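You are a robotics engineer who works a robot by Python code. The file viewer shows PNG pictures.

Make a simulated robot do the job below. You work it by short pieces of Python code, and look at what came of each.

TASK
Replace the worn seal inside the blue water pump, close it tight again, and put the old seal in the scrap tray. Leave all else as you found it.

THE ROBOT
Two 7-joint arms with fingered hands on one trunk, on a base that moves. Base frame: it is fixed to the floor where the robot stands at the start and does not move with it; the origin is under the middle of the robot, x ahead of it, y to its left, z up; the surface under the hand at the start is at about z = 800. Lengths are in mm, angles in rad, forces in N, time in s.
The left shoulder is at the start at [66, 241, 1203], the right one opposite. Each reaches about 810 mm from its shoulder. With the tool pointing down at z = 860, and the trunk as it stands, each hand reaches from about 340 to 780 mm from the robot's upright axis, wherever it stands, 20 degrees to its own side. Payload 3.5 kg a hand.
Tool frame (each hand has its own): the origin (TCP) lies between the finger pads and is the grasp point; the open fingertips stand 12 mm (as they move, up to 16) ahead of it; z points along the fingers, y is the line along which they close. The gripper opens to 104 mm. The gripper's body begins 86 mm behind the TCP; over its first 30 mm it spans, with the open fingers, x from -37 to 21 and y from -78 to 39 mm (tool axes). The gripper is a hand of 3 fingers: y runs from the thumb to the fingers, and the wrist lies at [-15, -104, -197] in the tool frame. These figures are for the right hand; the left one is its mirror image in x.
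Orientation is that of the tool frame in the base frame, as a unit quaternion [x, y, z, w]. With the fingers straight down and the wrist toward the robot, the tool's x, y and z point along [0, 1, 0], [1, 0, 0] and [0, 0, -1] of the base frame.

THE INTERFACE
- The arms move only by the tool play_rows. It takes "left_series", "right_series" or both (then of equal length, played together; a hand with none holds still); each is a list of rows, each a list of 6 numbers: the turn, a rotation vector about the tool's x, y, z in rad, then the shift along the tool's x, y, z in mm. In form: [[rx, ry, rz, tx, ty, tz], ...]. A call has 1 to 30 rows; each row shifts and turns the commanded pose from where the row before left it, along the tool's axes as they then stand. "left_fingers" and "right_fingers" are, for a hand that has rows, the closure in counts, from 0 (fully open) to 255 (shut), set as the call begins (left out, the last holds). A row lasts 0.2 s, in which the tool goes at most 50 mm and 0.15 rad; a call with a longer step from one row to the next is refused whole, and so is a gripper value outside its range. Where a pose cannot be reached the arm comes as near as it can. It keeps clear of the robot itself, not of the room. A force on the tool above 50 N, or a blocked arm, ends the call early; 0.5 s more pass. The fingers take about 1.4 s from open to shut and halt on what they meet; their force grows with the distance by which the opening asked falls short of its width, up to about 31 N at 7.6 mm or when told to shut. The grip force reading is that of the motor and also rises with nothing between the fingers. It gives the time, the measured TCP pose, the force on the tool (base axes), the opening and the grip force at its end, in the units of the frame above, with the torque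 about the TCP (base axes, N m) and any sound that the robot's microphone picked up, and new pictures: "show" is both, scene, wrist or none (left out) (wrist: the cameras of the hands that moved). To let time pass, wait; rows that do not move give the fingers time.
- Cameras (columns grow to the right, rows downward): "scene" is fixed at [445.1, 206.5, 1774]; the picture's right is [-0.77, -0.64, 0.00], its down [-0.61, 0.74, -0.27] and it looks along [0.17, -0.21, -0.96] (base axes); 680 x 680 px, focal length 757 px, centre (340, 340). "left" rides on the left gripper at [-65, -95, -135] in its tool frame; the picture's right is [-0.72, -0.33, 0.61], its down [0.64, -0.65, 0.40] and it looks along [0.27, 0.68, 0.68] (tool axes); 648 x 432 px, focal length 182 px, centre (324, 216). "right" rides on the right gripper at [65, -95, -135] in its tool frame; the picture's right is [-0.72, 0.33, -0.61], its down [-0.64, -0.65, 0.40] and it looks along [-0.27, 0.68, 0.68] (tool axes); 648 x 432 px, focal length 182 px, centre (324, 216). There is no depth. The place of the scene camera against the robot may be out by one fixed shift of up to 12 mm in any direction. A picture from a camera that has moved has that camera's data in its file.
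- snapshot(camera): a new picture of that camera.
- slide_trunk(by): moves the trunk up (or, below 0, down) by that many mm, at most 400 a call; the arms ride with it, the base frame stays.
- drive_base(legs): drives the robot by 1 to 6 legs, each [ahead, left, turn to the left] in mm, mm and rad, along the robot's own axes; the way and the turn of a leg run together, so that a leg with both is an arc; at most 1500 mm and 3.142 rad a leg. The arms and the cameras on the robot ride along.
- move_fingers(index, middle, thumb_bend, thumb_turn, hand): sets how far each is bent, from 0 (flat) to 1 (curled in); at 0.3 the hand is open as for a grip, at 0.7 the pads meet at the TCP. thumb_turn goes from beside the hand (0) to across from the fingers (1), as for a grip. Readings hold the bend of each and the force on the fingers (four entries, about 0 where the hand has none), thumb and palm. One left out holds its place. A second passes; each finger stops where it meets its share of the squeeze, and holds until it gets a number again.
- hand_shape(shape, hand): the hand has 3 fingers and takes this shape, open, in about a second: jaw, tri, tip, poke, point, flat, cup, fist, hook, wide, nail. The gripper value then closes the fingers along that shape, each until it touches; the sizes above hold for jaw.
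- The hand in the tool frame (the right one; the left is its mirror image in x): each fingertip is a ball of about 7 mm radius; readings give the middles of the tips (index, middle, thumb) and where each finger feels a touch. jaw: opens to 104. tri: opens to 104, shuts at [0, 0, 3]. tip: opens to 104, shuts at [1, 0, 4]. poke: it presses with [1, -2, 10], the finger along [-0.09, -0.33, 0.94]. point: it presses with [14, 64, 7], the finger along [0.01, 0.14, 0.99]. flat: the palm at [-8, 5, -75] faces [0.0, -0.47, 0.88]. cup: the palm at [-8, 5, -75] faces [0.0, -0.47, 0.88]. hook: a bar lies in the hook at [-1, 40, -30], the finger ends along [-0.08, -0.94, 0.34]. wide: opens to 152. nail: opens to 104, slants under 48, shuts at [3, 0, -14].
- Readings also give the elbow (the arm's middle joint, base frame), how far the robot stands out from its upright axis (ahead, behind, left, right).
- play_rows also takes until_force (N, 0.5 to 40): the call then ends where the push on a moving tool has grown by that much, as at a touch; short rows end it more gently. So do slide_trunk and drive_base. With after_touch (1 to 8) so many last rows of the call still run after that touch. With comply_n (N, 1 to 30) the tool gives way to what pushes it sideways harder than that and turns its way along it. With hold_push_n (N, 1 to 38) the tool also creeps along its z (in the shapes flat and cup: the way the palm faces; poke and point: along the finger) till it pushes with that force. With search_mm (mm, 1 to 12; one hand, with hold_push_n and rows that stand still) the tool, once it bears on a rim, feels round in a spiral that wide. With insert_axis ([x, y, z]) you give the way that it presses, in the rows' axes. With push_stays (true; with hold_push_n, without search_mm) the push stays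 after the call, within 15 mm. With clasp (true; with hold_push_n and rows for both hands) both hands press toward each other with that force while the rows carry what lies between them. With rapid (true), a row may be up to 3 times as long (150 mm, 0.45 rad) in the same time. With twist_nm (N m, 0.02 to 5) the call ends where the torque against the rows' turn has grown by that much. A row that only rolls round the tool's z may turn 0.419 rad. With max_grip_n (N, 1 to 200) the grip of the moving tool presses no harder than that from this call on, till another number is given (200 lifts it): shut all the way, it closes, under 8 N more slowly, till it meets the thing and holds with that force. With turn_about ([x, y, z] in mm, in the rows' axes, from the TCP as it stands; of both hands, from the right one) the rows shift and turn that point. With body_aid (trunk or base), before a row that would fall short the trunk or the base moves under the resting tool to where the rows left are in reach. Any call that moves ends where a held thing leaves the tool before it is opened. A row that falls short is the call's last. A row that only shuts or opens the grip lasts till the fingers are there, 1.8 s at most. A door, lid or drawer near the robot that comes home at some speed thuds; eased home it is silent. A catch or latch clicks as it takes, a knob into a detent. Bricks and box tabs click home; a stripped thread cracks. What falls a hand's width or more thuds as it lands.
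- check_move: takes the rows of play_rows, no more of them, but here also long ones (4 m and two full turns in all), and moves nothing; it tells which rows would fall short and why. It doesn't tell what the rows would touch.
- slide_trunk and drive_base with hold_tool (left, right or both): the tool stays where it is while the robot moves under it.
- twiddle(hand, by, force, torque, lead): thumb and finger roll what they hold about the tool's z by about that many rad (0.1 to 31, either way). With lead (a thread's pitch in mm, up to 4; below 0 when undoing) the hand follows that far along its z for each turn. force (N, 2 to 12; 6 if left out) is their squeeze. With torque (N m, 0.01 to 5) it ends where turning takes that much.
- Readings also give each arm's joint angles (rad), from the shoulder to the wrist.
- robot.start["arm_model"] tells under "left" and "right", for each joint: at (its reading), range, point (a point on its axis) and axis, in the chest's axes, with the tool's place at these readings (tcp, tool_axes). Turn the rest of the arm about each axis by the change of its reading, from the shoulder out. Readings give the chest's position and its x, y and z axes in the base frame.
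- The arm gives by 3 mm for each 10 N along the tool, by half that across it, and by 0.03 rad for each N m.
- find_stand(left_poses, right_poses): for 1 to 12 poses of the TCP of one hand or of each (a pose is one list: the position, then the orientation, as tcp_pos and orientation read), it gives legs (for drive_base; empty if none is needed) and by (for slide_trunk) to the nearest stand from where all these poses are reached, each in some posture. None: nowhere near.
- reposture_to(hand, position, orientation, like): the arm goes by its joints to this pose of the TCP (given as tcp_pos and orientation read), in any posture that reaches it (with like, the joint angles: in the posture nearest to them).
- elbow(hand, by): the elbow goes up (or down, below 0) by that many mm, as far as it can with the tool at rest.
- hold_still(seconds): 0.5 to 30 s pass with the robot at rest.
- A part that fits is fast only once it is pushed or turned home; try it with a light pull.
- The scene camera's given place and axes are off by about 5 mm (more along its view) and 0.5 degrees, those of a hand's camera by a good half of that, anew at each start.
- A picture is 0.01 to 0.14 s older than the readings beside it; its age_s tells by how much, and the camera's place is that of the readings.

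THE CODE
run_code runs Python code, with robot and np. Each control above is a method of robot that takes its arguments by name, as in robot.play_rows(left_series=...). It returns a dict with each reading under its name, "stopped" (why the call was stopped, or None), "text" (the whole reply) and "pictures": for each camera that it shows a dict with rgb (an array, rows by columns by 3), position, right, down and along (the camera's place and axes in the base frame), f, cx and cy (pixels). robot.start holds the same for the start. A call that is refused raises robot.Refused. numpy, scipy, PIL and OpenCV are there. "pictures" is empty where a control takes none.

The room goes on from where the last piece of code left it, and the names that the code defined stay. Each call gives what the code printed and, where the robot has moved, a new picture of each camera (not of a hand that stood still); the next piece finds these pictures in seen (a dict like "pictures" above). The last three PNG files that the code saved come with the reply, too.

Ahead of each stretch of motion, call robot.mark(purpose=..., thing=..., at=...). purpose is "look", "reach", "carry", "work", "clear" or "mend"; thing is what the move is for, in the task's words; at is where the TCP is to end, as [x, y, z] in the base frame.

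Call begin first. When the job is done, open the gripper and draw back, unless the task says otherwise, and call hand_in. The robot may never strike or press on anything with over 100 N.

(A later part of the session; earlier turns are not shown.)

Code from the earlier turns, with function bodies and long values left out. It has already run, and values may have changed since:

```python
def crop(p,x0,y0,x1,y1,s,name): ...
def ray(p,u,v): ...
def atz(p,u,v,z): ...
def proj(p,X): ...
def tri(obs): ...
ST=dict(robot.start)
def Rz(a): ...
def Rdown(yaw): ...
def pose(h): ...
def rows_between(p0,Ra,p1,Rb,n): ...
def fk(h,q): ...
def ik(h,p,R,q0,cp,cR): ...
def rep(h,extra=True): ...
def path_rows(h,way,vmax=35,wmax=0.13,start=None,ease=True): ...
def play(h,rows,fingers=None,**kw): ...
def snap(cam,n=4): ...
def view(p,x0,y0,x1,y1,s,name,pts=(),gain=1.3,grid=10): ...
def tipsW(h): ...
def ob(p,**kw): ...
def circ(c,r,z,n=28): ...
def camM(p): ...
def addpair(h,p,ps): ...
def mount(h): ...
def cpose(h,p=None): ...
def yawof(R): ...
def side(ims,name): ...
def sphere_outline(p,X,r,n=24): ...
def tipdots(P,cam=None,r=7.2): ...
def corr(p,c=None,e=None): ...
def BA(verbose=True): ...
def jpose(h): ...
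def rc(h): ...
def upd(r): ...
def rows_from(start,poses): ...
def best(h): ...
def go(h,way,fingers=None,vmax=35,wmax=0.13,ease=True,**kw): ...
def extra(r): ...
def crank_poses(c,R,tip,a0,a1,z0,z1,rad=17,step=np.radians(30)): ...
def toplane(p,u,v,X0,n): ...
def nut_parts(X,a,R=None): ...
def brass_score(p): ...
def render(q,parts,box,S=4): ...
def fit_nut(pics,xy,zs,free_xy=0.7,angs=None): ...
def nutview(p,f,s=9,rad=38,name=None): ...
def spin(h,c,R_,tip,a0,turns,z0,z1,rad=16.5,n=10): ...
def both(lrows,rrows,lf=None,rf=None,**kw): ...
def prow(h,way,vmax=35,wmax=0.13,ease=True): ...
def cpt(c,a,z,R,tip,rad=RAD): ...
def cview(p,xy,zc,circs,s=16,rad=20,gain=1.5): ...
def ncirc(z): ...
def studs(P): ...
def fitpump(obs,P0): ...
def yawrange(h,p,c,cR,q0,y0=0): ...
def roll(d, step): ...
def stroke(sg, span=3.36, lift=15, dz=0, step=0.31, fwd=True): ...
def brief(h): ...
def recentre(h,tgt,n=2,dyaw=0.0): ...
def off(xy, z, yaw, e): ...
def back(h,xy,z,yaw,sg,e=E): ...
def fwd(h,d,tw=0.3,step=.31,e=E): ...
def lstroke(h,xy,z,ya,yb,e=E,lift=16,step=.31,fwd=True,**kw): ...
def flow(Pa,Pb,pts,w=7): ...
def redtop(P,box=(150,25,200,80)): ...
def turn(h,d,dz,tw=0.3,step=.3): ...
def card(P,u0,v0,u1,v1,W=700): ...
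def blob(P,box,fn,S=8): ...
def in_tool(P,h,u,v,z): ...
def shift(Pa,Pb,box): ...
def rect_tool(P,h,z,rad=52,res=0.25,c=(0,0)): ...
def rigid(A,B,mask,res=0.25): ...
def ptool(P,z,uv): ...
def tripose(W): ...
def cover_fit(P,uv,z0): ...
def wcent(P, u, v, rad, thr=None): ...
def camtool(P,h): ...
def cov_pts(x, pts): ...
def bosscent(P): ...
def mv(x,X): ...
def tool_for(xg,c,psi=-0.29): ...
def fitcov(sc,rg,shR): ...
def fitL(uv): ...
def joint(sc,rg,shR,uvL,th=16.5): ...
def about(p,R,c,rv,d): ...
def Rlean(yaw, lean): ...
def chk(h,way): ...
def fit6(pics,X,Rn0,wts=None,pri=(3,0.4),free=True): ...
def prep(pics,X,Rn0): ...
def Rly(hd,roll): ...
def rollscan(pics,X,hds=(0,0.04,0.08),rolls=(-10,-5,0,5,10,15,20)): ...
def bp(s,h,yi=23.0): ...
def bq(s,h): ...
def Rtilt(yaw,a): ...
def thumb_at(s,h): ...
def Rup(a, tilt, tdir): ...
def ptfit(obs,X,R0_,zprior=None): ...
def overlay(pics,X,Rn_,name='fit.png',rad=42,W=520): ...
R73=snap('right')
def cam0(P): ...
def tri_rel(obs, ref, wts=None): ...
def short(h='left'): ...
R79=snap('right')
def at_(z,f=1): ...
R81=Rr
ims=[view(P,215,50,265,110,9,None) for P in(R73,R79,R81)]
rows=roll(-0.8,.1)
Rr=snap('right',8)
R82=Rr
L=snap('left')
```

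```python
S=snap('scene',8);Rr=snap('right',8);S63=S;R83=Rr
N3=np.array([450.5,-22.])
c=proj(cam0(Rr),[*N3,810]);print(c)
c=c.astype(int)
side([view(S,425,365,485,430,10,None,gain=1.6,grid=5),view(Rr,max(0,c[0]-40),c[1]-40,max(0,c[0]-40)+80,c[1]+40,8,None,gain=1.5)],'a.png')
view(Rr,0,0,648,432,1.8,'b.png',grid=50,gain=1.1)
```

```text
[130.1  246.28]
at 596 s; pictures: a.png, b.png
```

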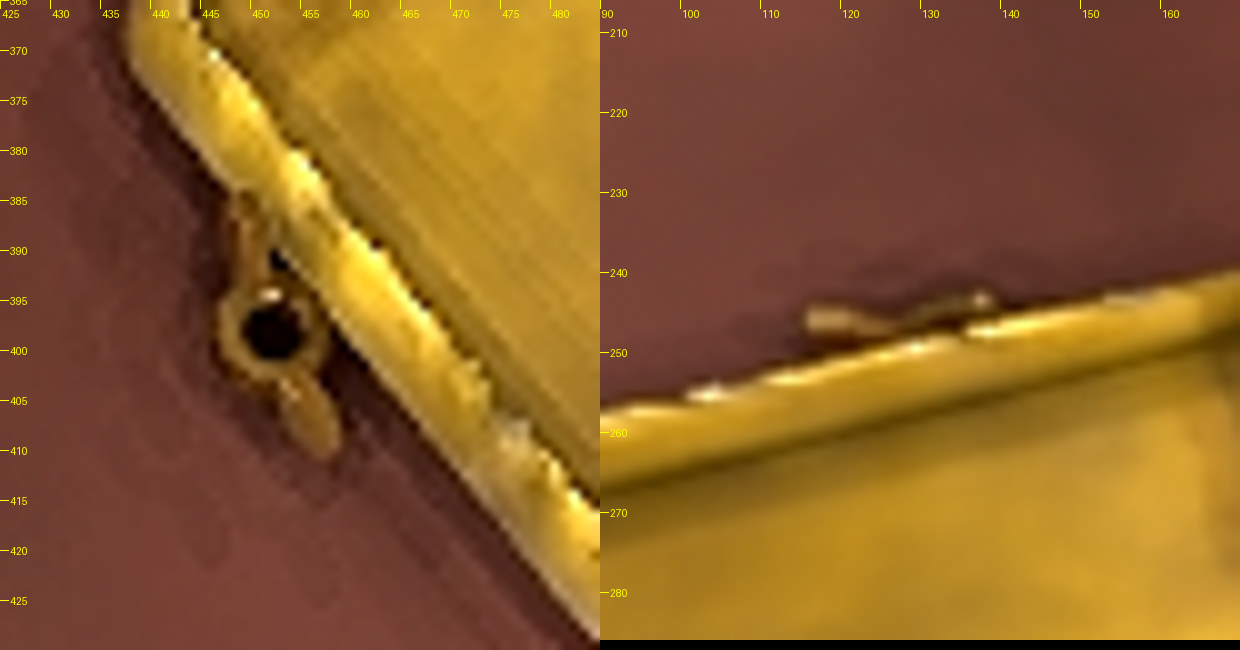

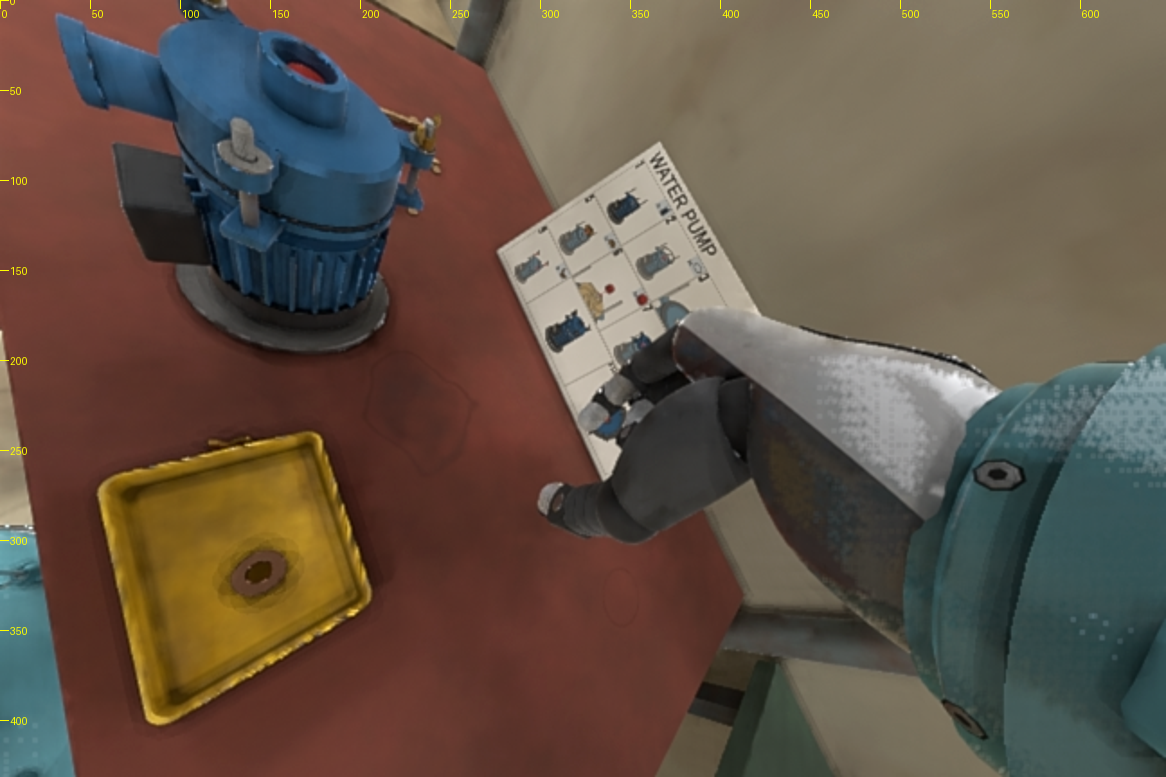

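```python
qs=cam0(S63);qr_=cam0(R83)
hub=atz(qs,452.2,398.1,811);wn=atz(qs,457.0,408.5,819.7);wf=atz(qs,449,386.3,819.7);print(hub,wn,wf,np.degrees(np.arctan2(*(wn-wf)[[1,0]])))
print(atz(qr_,118,245.7,819.7),atz(qr_,136,243.5,819.7))
b1=atz(qs,440,374,801.5);b2=atz(qs,484,429,801.5);print(b1,b2)
d=(b2-b1)[:2];d/=np.linalg.norm(d);n=np.array([d[1],-d[0]]);n*=np.sign(n[1]);print(d,n,'hub-bottom edge',(hub-b1)[:2]@n,'wn',(wn-b1)[:2]@n,'wf',(wf-b1)[:2]@n)
for z in(815,820,825,830,835):
    print(z,'right-cam outer rim edge',[(round(float((atz(qr_,u,v,z)-b1)[:2]@n),1)) for u,v in((100,255.5),(160,242))],'scene rim centre',[(round(float((atz(qs,u,v,z)-b1)[:2]@n),1)) for u,v in((448,375),(476,408))])
view(S63,425,290,590,440,6,'a.png',gain=1.5,grid=10)
```

```text
[454.32 -26.17 811.  ] [441.24 -17.19 819.7 ] [466.82 -33.69 819.7 ] 147.1653457269632
[440.57 -18.12 819.7 ] [456.68 -24.44 819.7 ]
[486.55 -43.95 801.5 ] [397.96 -22.49 801.5 ]
[-0.97  0.24] [0.24 0.97] hub-bottom edge 9.692658631363656 wn 15.34485557682238 wf 5.325086051503226
815 right-cam outer rim edge [7.7, 7.7] scene rim centre [-4.2, -5.8]
820 right-cam outer rim edge [6.1, 6.1] scene rim centre [-3.0, -4.5]
825 right-cam outer rim edge [4.5, 4.5] scene rim centre [-1.7, -3.2]
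830 right-cam outer rim edge [3.0, 3.0] scene rim centre [-0.4, -2.0]
835 right-cam outer rim edge [1.4, 1.4] scene rim centre [0.8, -0.7]
at 596 s; pictures: a.png
```

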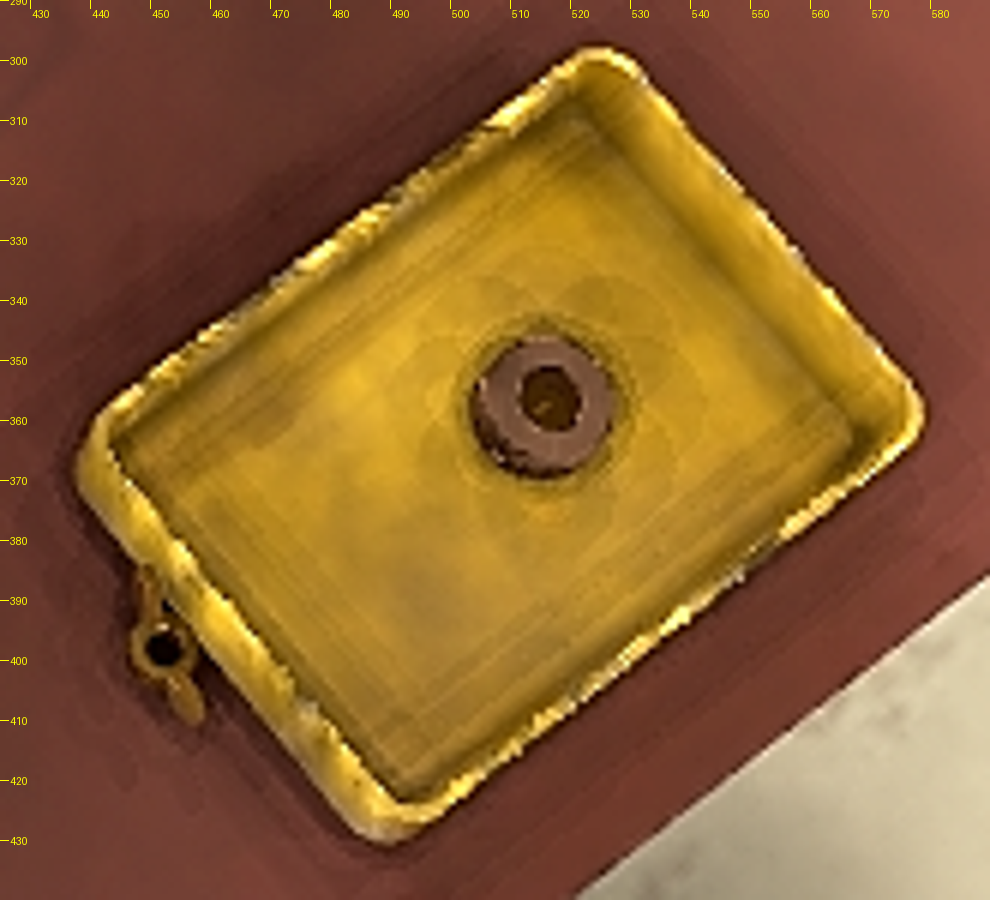

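```python
p,R=best('left')
HB=np.array([454.0,-26.3]); nW=np.array([.24,.97])
def pose_drag(yaw,z,half=32.5,d=0): 
    Rg=Rdown(yaw); return (np.array([*(HB+d*nW),z])-Rg@[0,half,0],Rg)
for yw in(1.0,0.8,0.6):
    way=[(p+[0,0,3],Rdown(-2.55)),(p+[0,0,38],Rdown(-2.25)),(np.array([490,120,1065.]),Rdown(-1.2)),(np.array([445,30,1045.]),Rdown(-.3)),(np.array([432,-30,930.]),Rdown(.4)),pose_drag(yw,850),pose_drag(yw,820),pose_drag(yw,820,d=32)]
    rows=path_rows('left',way,150,0.6,start=best('left'),ease=False)
    print(yw,robot.check_move(left_series=rows)['text'][:600])
print(ST['stands out'],ST['chest position'],ST['left_elbow'],ST['robot x, y, heading'])
```

```text
1.0 every row is in reach
left fingertips at the last pose, as now bent (base frame): [[454.0, -8.0, 816.0], [435.0, -21.0, 867.0], [436.0, -38.0, 817.0]]
0.8 every row is in reach
left fingertips at the last pose, as now bent (base frame): [[452.0, -6.0, 816.0], [431.0, -15.0, 867.0], [428.0, -32.0, 817.0]]
0.6 every row is in reach
left fingertips at the last pose, as now bent (base frame): [[450.0, -4.0, 816.0], [428.0, -8.0, 867.0], [422.0, -24.0, 817.0]]
[640.0, 240.0, 421.0, 536.0] [115.9, -0.2, 1207.6] [417.4, 351.9, 1224.3] [70.8, -1.0, -0.001]
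at 596 s; pictures: scene
```

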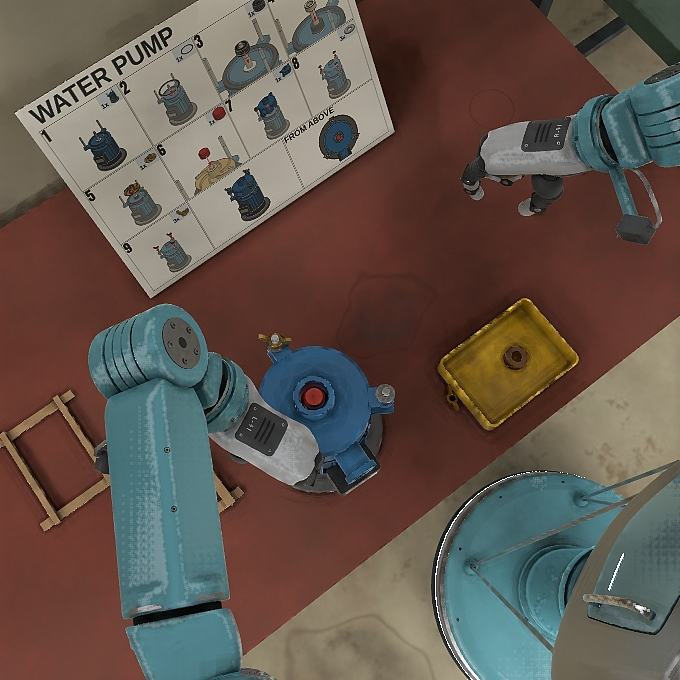

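```python
p,R=best('left')
T3,R3=pose_drag(1.0,848)
robot.mark(purpose='reach',thing='fallen wing nut',at=[float(v) for v in T3])
way=[(p+[0,0,8],Rdown(-2.62)),(p+[-3,-3,38],Rdown(-2.3)),(np.array([490,120,1065.]),Rdown(-1.25)),(np.array([445,30,1045.]),Rdown(-.35)),(np.array([432,-30,930.]),Rdown(.45)),(T3,R3)]
rows=prow('left',way,vmax=36,wmax=.145);print(len(rows))
r=play('left',rows[:30],130)
if len(rows)>30 and not r['stopped']: r=play('left',rows[30:])
brief('left'); print(ST['left_elbow'])
L=snap('left');S=snap('scene');Rr=snap('right');L128=L
p,R=best('left');ti=p+R@ST['left_fingertips'][0];print(ti)
side([view(L,280,190,380,290,6,None,pts=[proj(cam0(L),[*HB,811]),proj(cam0(L),wn),proj(cam0(L),wf)]),view(Rr,90,200,190,300,6,None,pts=[proj(cam0(Rr),ti)])],'a.png')
```

```text
29
t=602.1 p=[436.73 -52.85 848.83] yaw=1.00 F=[-0.1, 0.1, 0.0] Tz=0.02 ff=[0.0, 0.1, 0.1, 0.1, 0.0, 0.1] tips=[[0.2, 32.8, 4.4], [0.5, -33.5, 3.7]] touch=None q=[1.349, -0.25, -1.808, 1.478, 1.014, -2.007, 2.761] stop=None
[400.5, 140.3, 1099.8]
[454.37 -25.2  844.43]
at 602 s; pictures: scene, left, a.png
```

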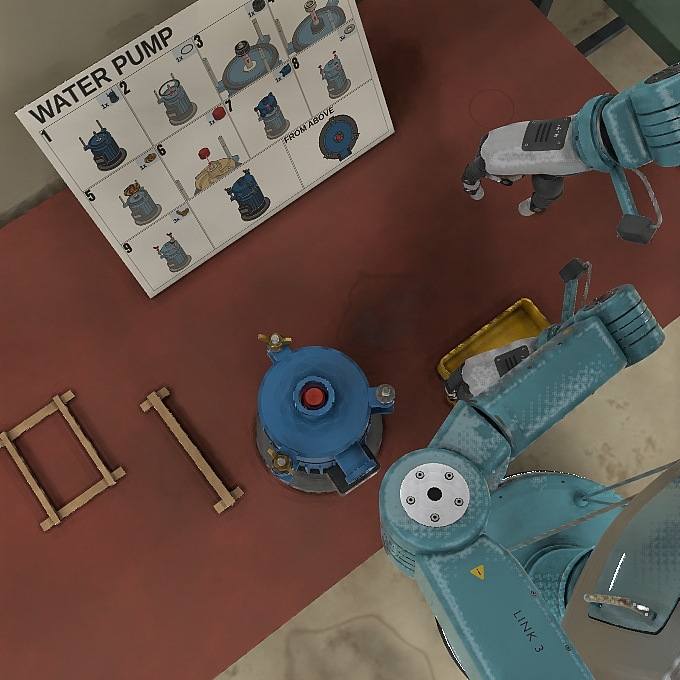

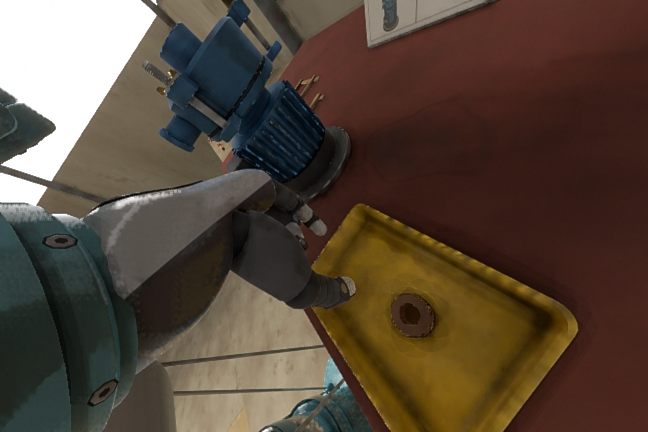

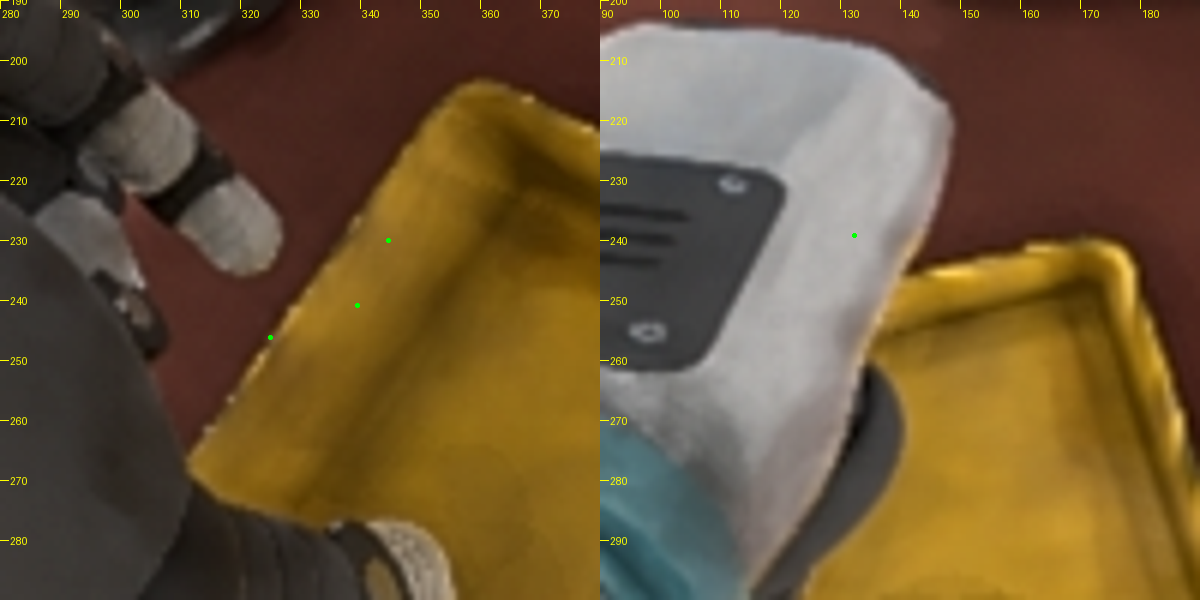

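```python
ql=cam0(L128)
for z in(820,825,830,835):
    print(z,[(round(float((atz(ql,u,v,z)-b1)[:2]@n),1)) for u,v in((346,216),(339.5,225.5),(324.5,245.5),(315,261))])
p,R=best('left');ti=p+R@ST['left_fingertips'][0]
dxy=HB+0.4*nW-ti[:2]
d3=np.array([*dxy,0])
rows=rows_from((p,R),[(p+d3+[0,0,-z],R) for z in(5,10,15,20,23,25.5,27.5,29,30.5)])
r=play('left',rows,until_force=2.0); short()
p,R=best('left');ti=p+R@ST['left_fingertips'][0];print(ti)
S=snap('scene');view(S,425,365,485,430,10,'a.png',gain=1.6,grid=5,pts=[proj(cam0(S),ti)])
```

```text
820 [15.7, 15.4, 16.6, 14.8]
825 [11.2, 10.9, 12.1, 10.3]
830 [6.7, 6.4, 7.5, 5.8]
835 [2.2, 1.9, 3.0, 1.4]
t=604.5 p=[436.6 -53.5 821.3] yaw=1.00 F=[-0.8, -0.5, 0.8] Tz=0.01 ff=[0.6, 0.0, 0.1] tips=[[0.2, 32.8, 4.4], [0.5, -33.5, 3.7]] touch=[[-3.2, 35.0, 12.4], None, None] stop=stopped in row 9 (left hand): the force on the tool changed by as much as was asked; the commanded pose now lies on the row's line, as far along as the tool got []
[454.24 -25.85 816.9 ]
at 604 s; pictures: scene, left, a.png
```

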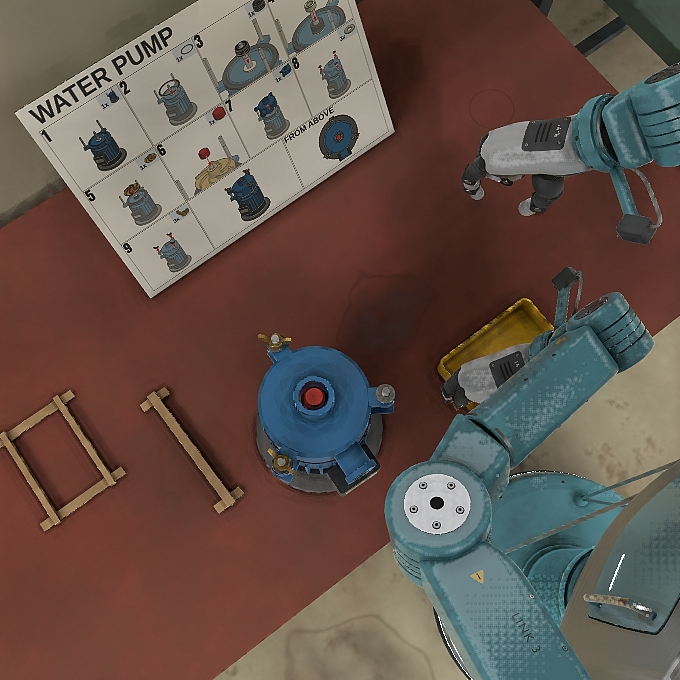

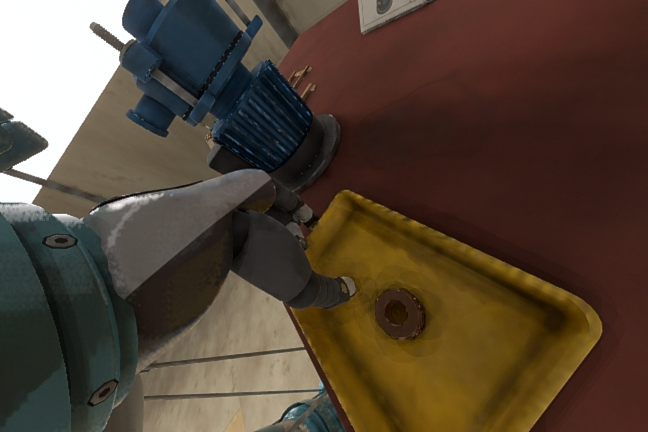

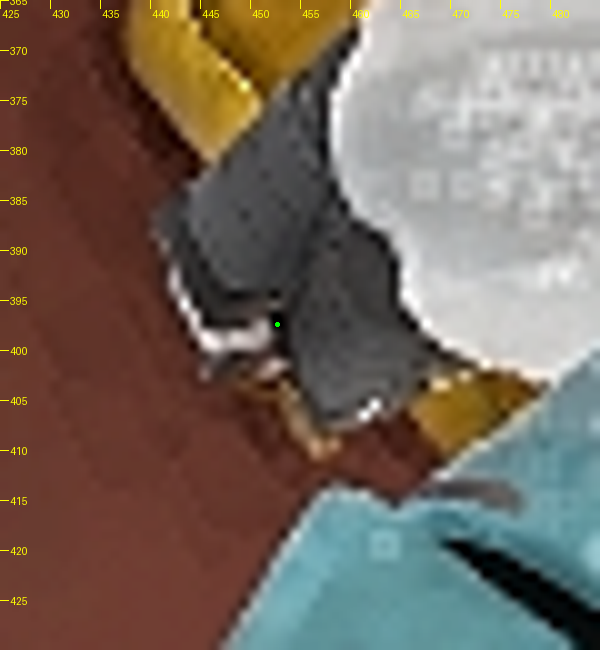

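```python
p,R=best('left')
n3=np.array([*nW,0])
robot.mark(purpose='work',thing='fallen wing nut',at=[float(v) for v in p+30*n3])
rows=rows_from((p,R),[(p+[0,0,-1.2]+n3*d,R) for d in(0,2,6,12,18,24,28,30)])
r=play('left',rows); short()
p,R=best('left');ti=p+R@ST['left_fingertips'][0];print(ti)
S=snap('scene');L=snap('left');L129=L;S64=S
side([view(S,410,375,470,440,9,None,gain=1.6,grid=5,pts=[proj(cam0(S),ti)]),view(L,290,200,360,270,8,None,gain=1.6)],'a.png')
```

```text
t=606.3 p=[444.3 -24.9 819.9] yaw=1.00 F=[-0.3, -0.3, 0.1] Tz=-0.03 ff=[0.0, 0.0, 0.0] tips=[[0.3, 32.3, 4.6], [0.5, -33.5, 3.7]] touch=None stop=None []
[461.59   2.39 815.31]
at 606 s; pictures: scene, left, a.png
```

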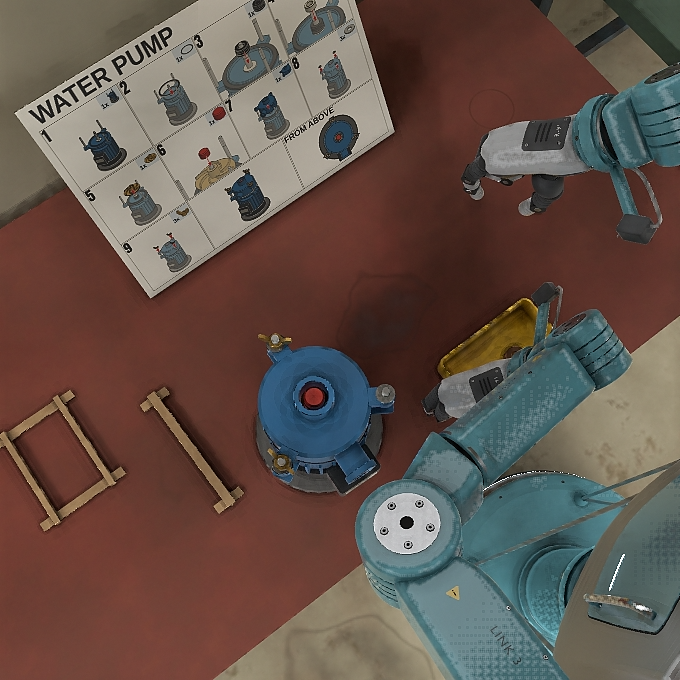

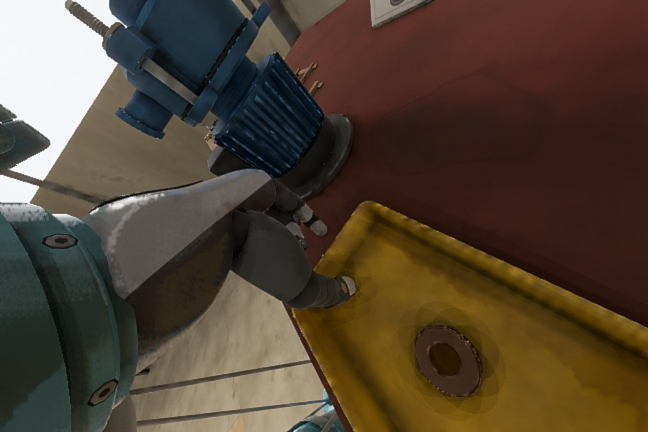

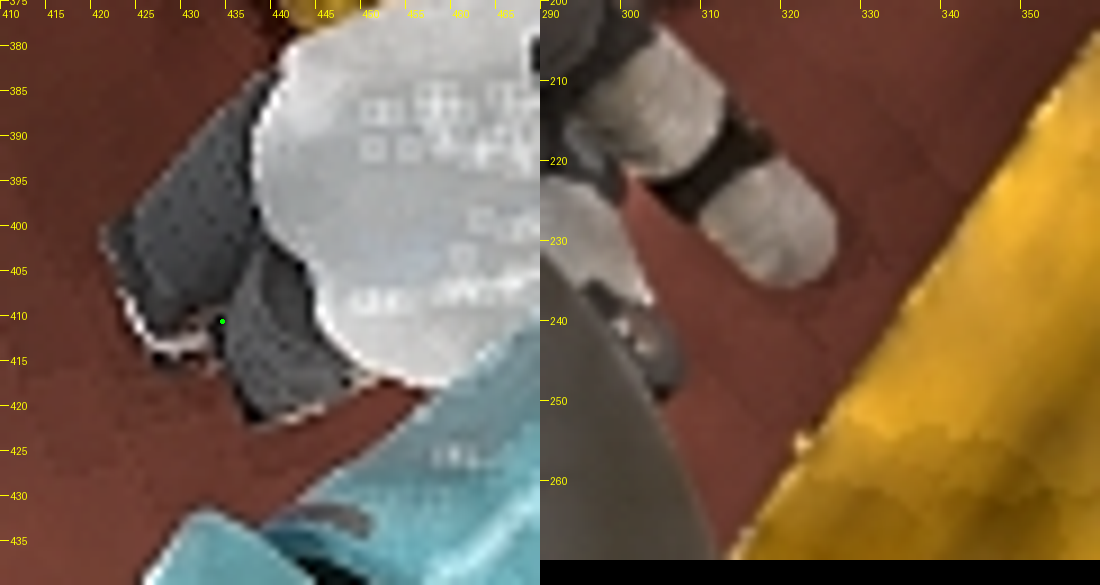

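```python
ql=cam0(L129)
for z in(806,812,816,819.7): 
    X_=atz(ql,322.8,255,z); print(z,X_,(X_-b1)[:2]@n)
print(proj(ql,wn),proj(ql,[*HB,811]),proj(ql,wf))
Rr=snap('right',8);R84=Rr
side([view(Rr,90,200,190,300,6,None,gain=1.6,pts=[proj(cam0(Rr),wn),proj(cam0(Rr),wf)]),view(L129,305,225,345,275,12,None,gain=1.8)],'a.png')
```

```text
806 [439.1   -6.96 806.  ] 24.780503771743174
812 [439.5  -12.39 812.  ] 19.59486519353413
816 [439.77 -16.01 816.  ] 16.137772808061403
819.7 [440.03 -19.37 819.7 ] 12.939962351499148
[321.83 252.98] [339.57 246.42] [346.02 233.2 ]
at 606 s; pictures: a.png
```

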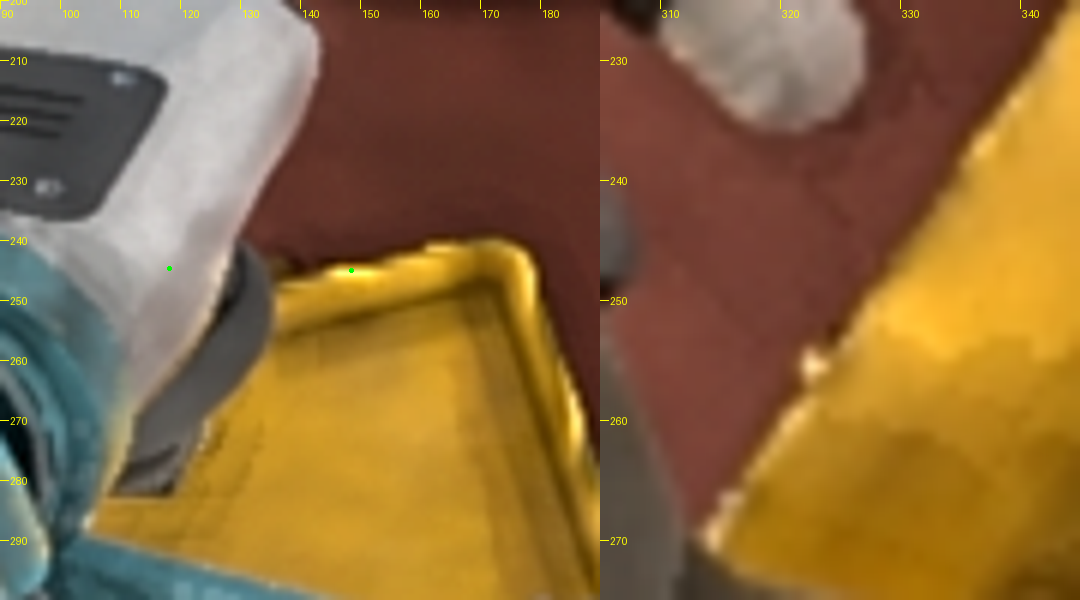

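```python
sW=np.array([-.97,.24]); O=HB-9.7*nW
def sn(X_): return np.round([(np.array(X_[:2])-O)@sW,(np.array(X_[:2])-O)@nW],1)
print('tray inner corner',sn(atz(qs,492,421,804)),sn(atz(qs,494,424,835)),'seal',sn(atz(qs,516,356,815)))
TI=np.array(ST['left_fingertips'][0]);TT=np.array(ST['left_fingertips'][2])
Rk=Rtilt(1.18,0.13)
def ipose(s,n_,z): return (np.array([*(O+s*sW+n_*nW),z])-Rk@TI,Rk)
pp,_=ipose(25,8.3,810);print('thumb',sn(pp+Rk@TT),(pp+Rk@TT)[2])
p,R=best('left')
way=[(p+[0,0,10],R),ipose(15,22,832),ipose(25,8.8,830)]
print(chk('left',way+[ipose(25,8.3,810),ipose(8,30,810)]))
robot.mark(purpose='mend',thing='fallen wing nut',at=[float(v) for v in way[-1][0]])
r=go('left',way,vmax=12,wmax=.08,until_force=4); short()
p,R=best('left');ti=p+R@ST['left_fingertips'][0];print(ti,sn(ti))
S=snap('scene',8);L=snap('left');Rr=snap('right');L130=L;S65=S
side([view(S63,435,375,475,425,11,None,gain=1.8,grid=5),view(S,435,375,475,425,11,None,gain=1.8,grid=5,pts=[proj(cam0(S),ti)]),view(L,290,200,360,270,8,None,gain=1.6)],'a.png')
```

```text
tray inner corner [ 53.4 -14.4] [58.3 -5.9] seal [  5.8 -91.6]
thumb [ 34.8 -56. ] 819.4223322887193
every row is in reach
t=608.6 p=[416.8 -49.2 838.6] yaw=1.18 F=[-0.5, 0.0, -0.2] Tz=-0.01 ff=[0.1, 0.0, 0.0] tips=[[0.3, 32.3, 4.6], [0.5, -33.5, 3.7]] touch=None stop=None []
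[428.54 -20.02 829.98] [26.2  9.7]
at 609 s; pictures: scene, left, a.png
```

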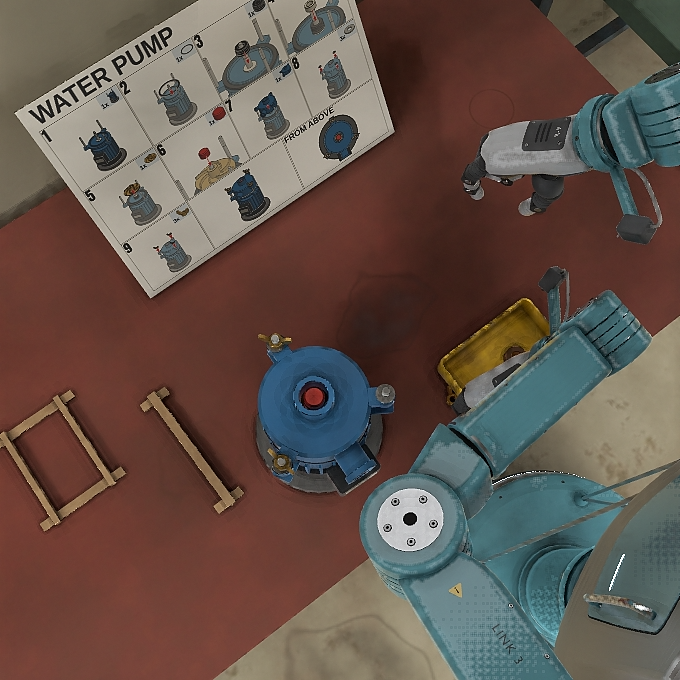

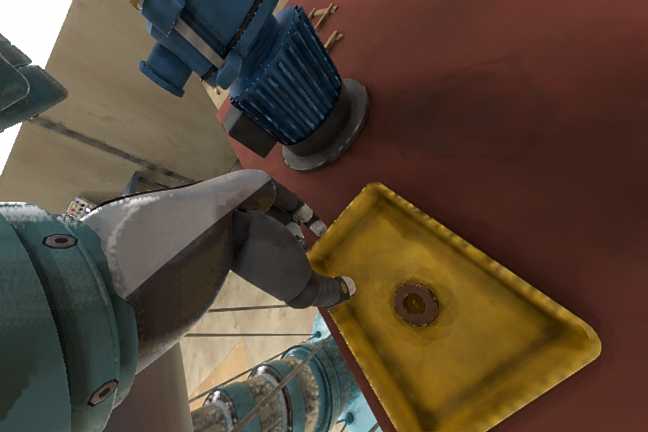

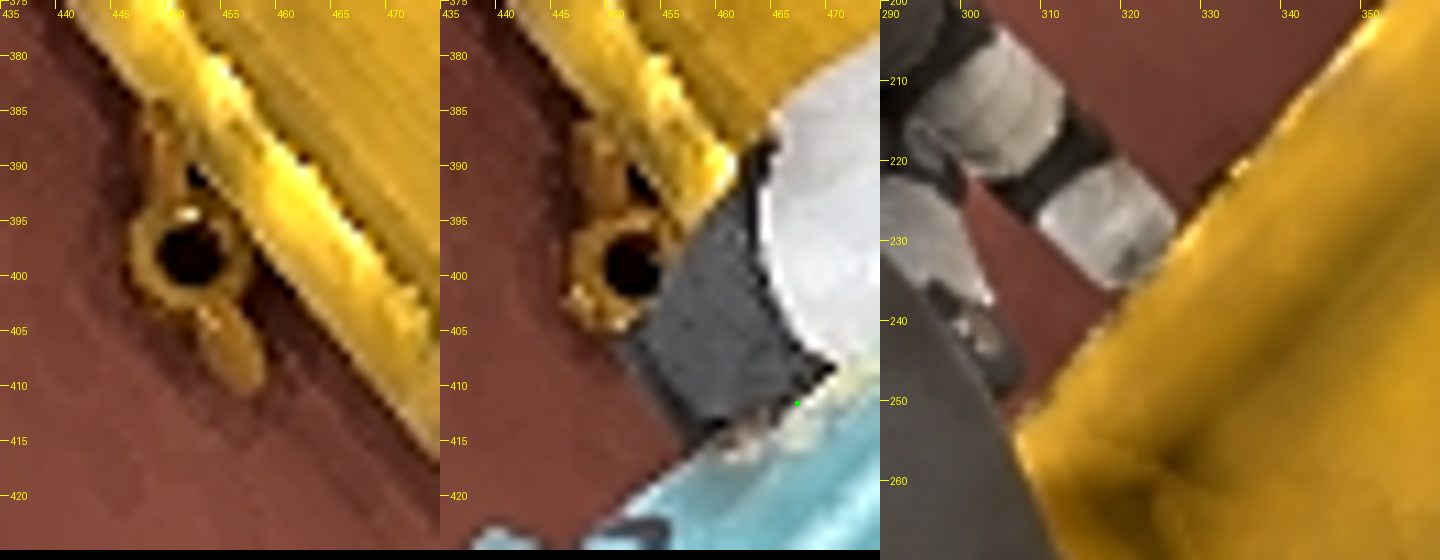

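```python
r=go('left',[ipose(26,8.4,810)],vmax=6,wmax=.08,until_force=2.5); short()
p,R=best('left');ti=p+R@ST['left_fingertips'][0];print(ti,sn(ti))
if not r['stopped']:
    path=[(23.5,8.4),(21,8.6),(18.5,10.5),(16.7,14.5),(15.5,18),(14.3,21.5)]
    r=play('left',rows_from(best('left'),[ipose(s,n_,810) for s,n_ in path]),until_force=3); short()
    p,R=best('left');ti=p+R@ST['left_fingertips'][0];print(ti,sn(ti))
S=snap('scene',8);L=snap('left');Rr=snap('right');L131=L;S66=S
side([view(S,430,380,470,430,11,None,gain=1.8,grid=5,pts=[proj(cam0(S),ti)]),view(L,290,200,360,270,8,None,gain=1.6),view(Rr,100,215,170,285,8,None,gain=1.6)],'a.png')
```

```text
t=610.0 p=[417.5 -50.2 818.7] yaw=1.18 F=[0.0, 0.2, 0.0] Tz=0.0 ff=[0.1, 0.0, 0.0] tips=[[0.3, 32.3, 4.6], [0.5, -33.5, 3.7]] touch=None stop=None []
[429.3  -21.1  809.95] [25.2  8.8]
t=611.6 p=[431.4 -41.7 818.8] yaw=1.18 F=[-0.2, -0.3, -0.5] Tz=0.04 ff=[0.1, 0.1, 0.1] tips=[[0.3, 32.3, 4.6], [0.5, -33.5, 3.7]] touch=None stop=None []
[443.05 -12.49 810.18] [13.9 20.5]
at 612 s; pictures: scene, left, a.png
```

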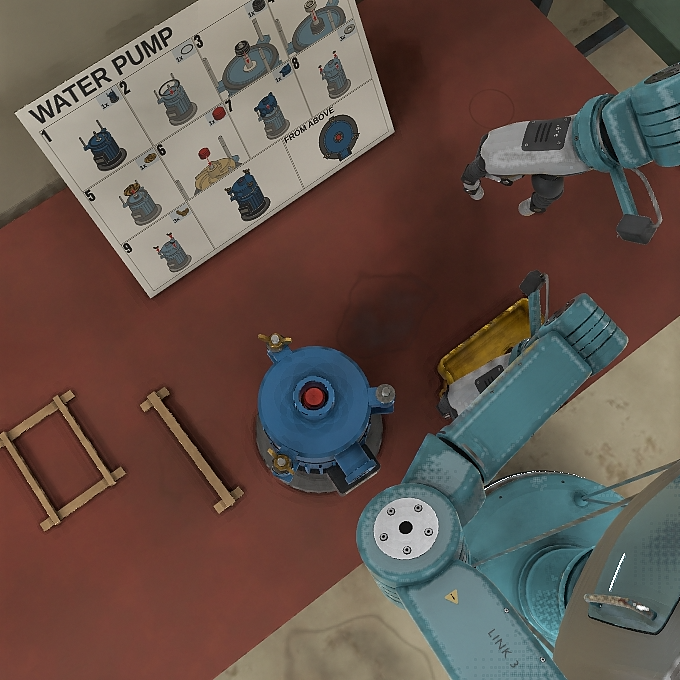

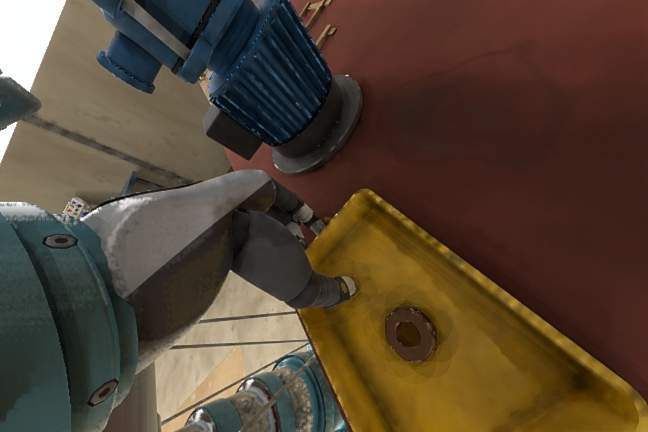

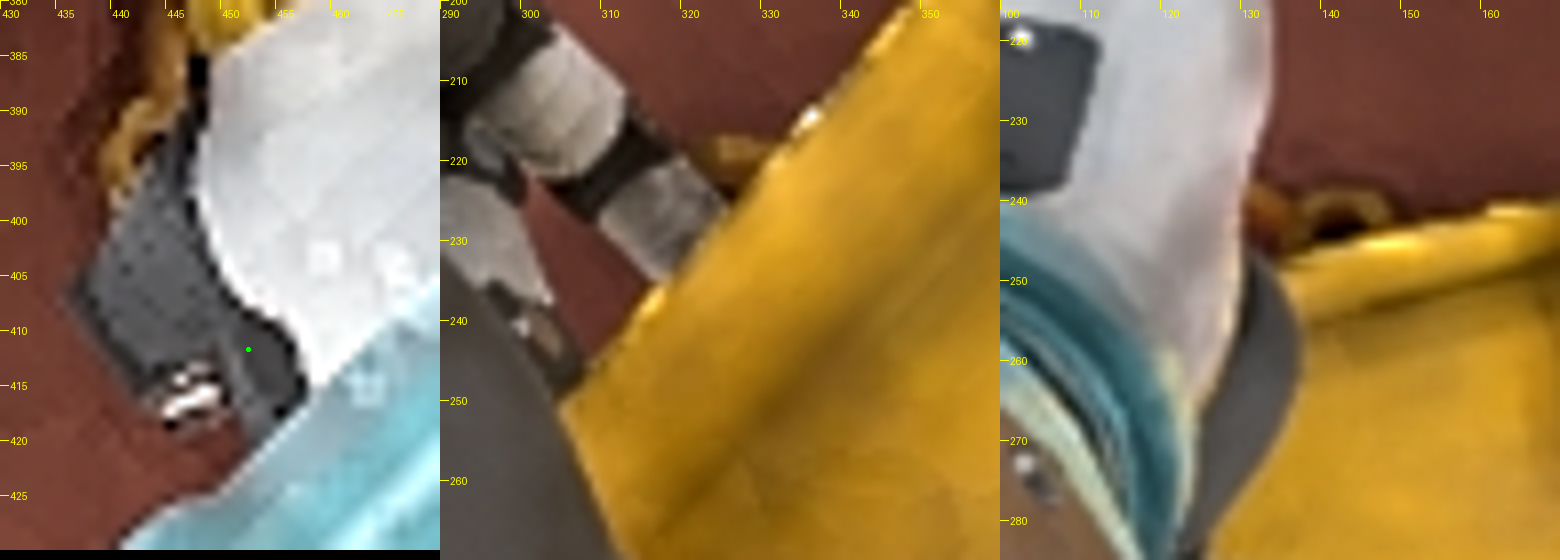

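```python
qs=cam0(S66);R85=Rr
print('hub scene',sn(atz(qs,444.8,394.3,811)),'hub right',sn(atz(cam0(R85),143,243.2,811)))
print('near wing top',sn(atz(cam0(L131),326,218.3,819.8)),sn(atz(cam0(R85),132,239,819.8)),'far wing',sn(atz(qs,446.3,382.5,819.7)))
view(S66,430,370,465,410,16,'a.png',gain=1.8,grid=5)
```

```text
hub scene [-9.9 14.5] hub right [-9.2 13. ]
near wing top [-0.4 17.2] [ 0.5 19.8] far wing [-20.2   5.3]
at 612 s; pictures: a.png
```

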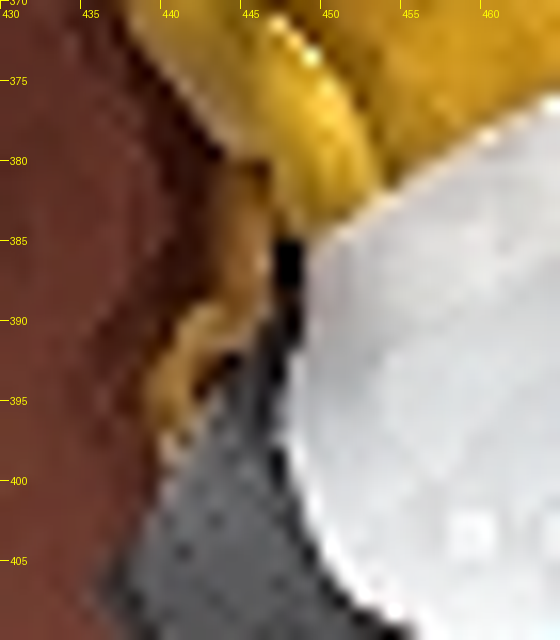

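```python
path=[(13,16.5),(10,15),(7.6,15.6),(6,19),(4.3,23),(2.2,26.3),(0,29)]
r=play('left',rows_from(best('left'),[ipose(s,n_,810) for s,n_ in path]),until_force=3); short()
p,R=best('left');ti=p+R@ST['left_fingertips'][0];print(ti,sn(ti))
S=snap('scene',8);L=snap('left');Rr=snap('right');L132=L;S67=S;R86=Rr
side([view(S,420,365,460,415,11,None,gain=1.8,grid=5,pts=[proj(cam0(S),ti)]),view(L,290,200,360,270,8,None,gain=1.6),view(Rr,115,215,185,285,8,None,gain=1.6)],'a.png')
```

```text
t=613.4 p=[447.  -36.1 818.6] yaw=1.18 F=[0.0, -0.2, -0.2] Tz=-0.04 ff=[0.1, 0.1, 0.1] tips=[[0.3, 32.3, 4.6], [0.5, -33.5, 3.7]] touch=None stop=None []
[458.68  -6.97 809.87] [ 0.1 29.6]
at 613 s; pictures: scene, left, a.png
```

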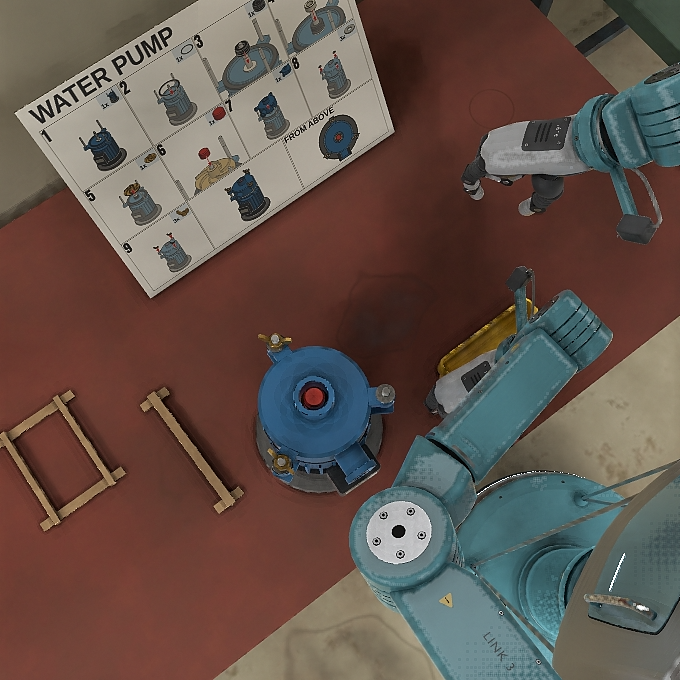

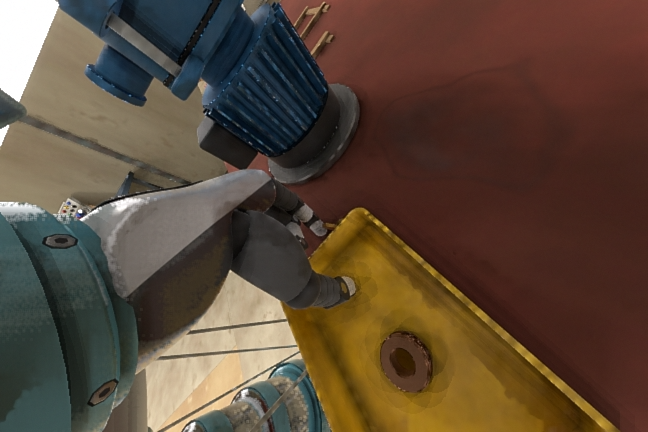

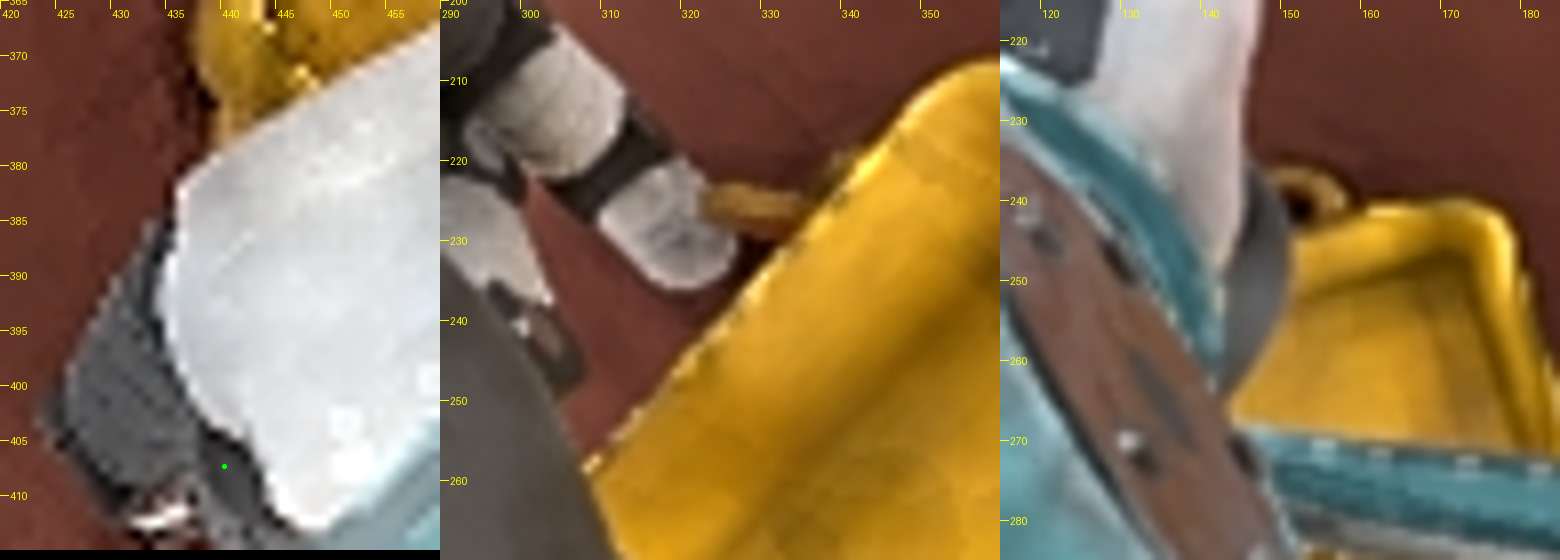

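```python
qs=cam0(S67)
print('hub right',sn(atz(cam0(R86),152.5,240.5,811)))
print('near wing',[sn(atz(cam0(L132),u,v,z)) for u,v,z in((323.5,224.5,819.7),(329,224.5,820),(334,226,816))],'far wing',sn(atz(qs,440.6,375.5,819.7)))
print('tray far corner',sn(atz(qs,438.5,370,801.5)),sn(atz(cam0(R86),177,241,835)))
side([view(L132,312,208,352,242,16,None,gain=2,grid=5),view(R86,138,228,170,256,18,None,gain=1.8,grid=5)],'a.png')
```

```text
hub right [-20.1  14.1]
near wing [array([-8.7, 23.9]), array([-13. ,  18.7]), array([-14.9,  15.9])] far wing [-31.8   5.4]
tray far corner [-41.2  -1.4] [-45.3  -2.7]
at 613 s; pictures: a.png
```

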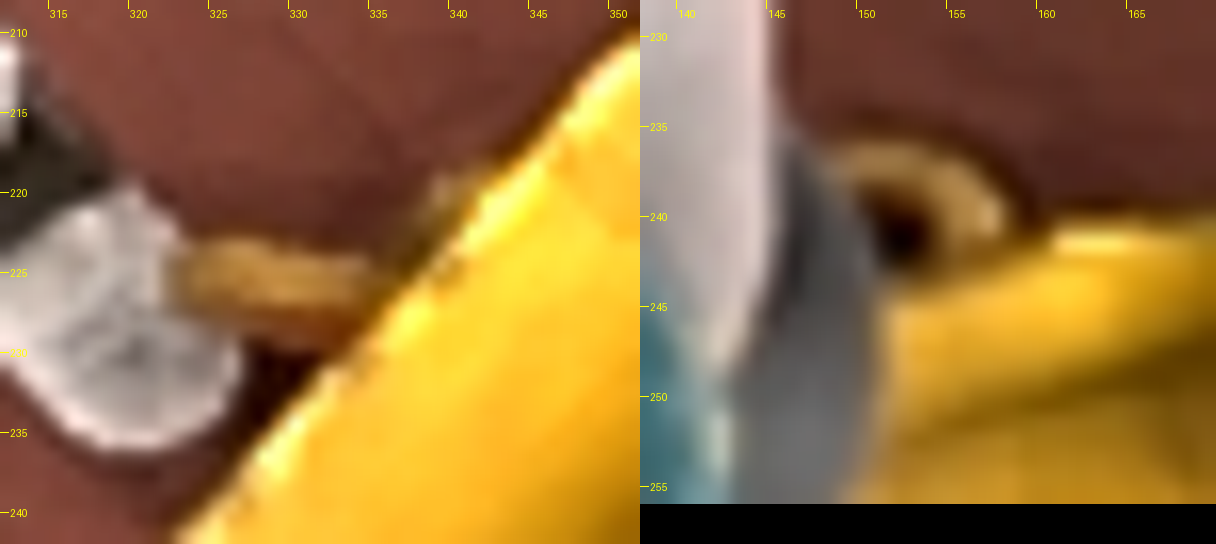

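```python
path=[(5,29,812),(7.5,23,815),(6.5,16,816),(2.5,12,816),(-2,11.5,816),(-4,14.5,816),(-5,18,816),(-6.2,21.5,816),(-7.8,24.6,816),(-9.5,27.3,816),(-10.5,28.6,816)]
r=play('left',rows_from(best('left'),[ipose(*x) for x in path]),until_force=3); short()
p,R=best('left');ti=p+R@ST['left_fingertips'][0];print(ti,sn(ti))
S=snap('scene',8);L=snap('left');Rr=snap('right');L133=L;S68=S;R87=Rr
side([view(S,415,360,455,410,11,None,gain=1.8,grid=5,pts=[proj(cam0(S),ti)]),view(L,295,200,360,260,9,None,gain=1.8),view(Rr,125,215,185,275,9,None,gain=1.6)],'a.png')
```

```text
t=616.1 p=[457.1 -39.  824.8] yaw=1.18 F=[0.0, -0.6, 0.2] Tz=0.0 ff=[0.0, 0.0, 0.1] tips=[[0.3, 32.3, 4.6], [0.5, -33.5, 3.7]] touch=None stop=None []
[468.86  -9.82 816.02] [-10.5  29.2]
at 616 s; pictures: scene, left, a.png
```

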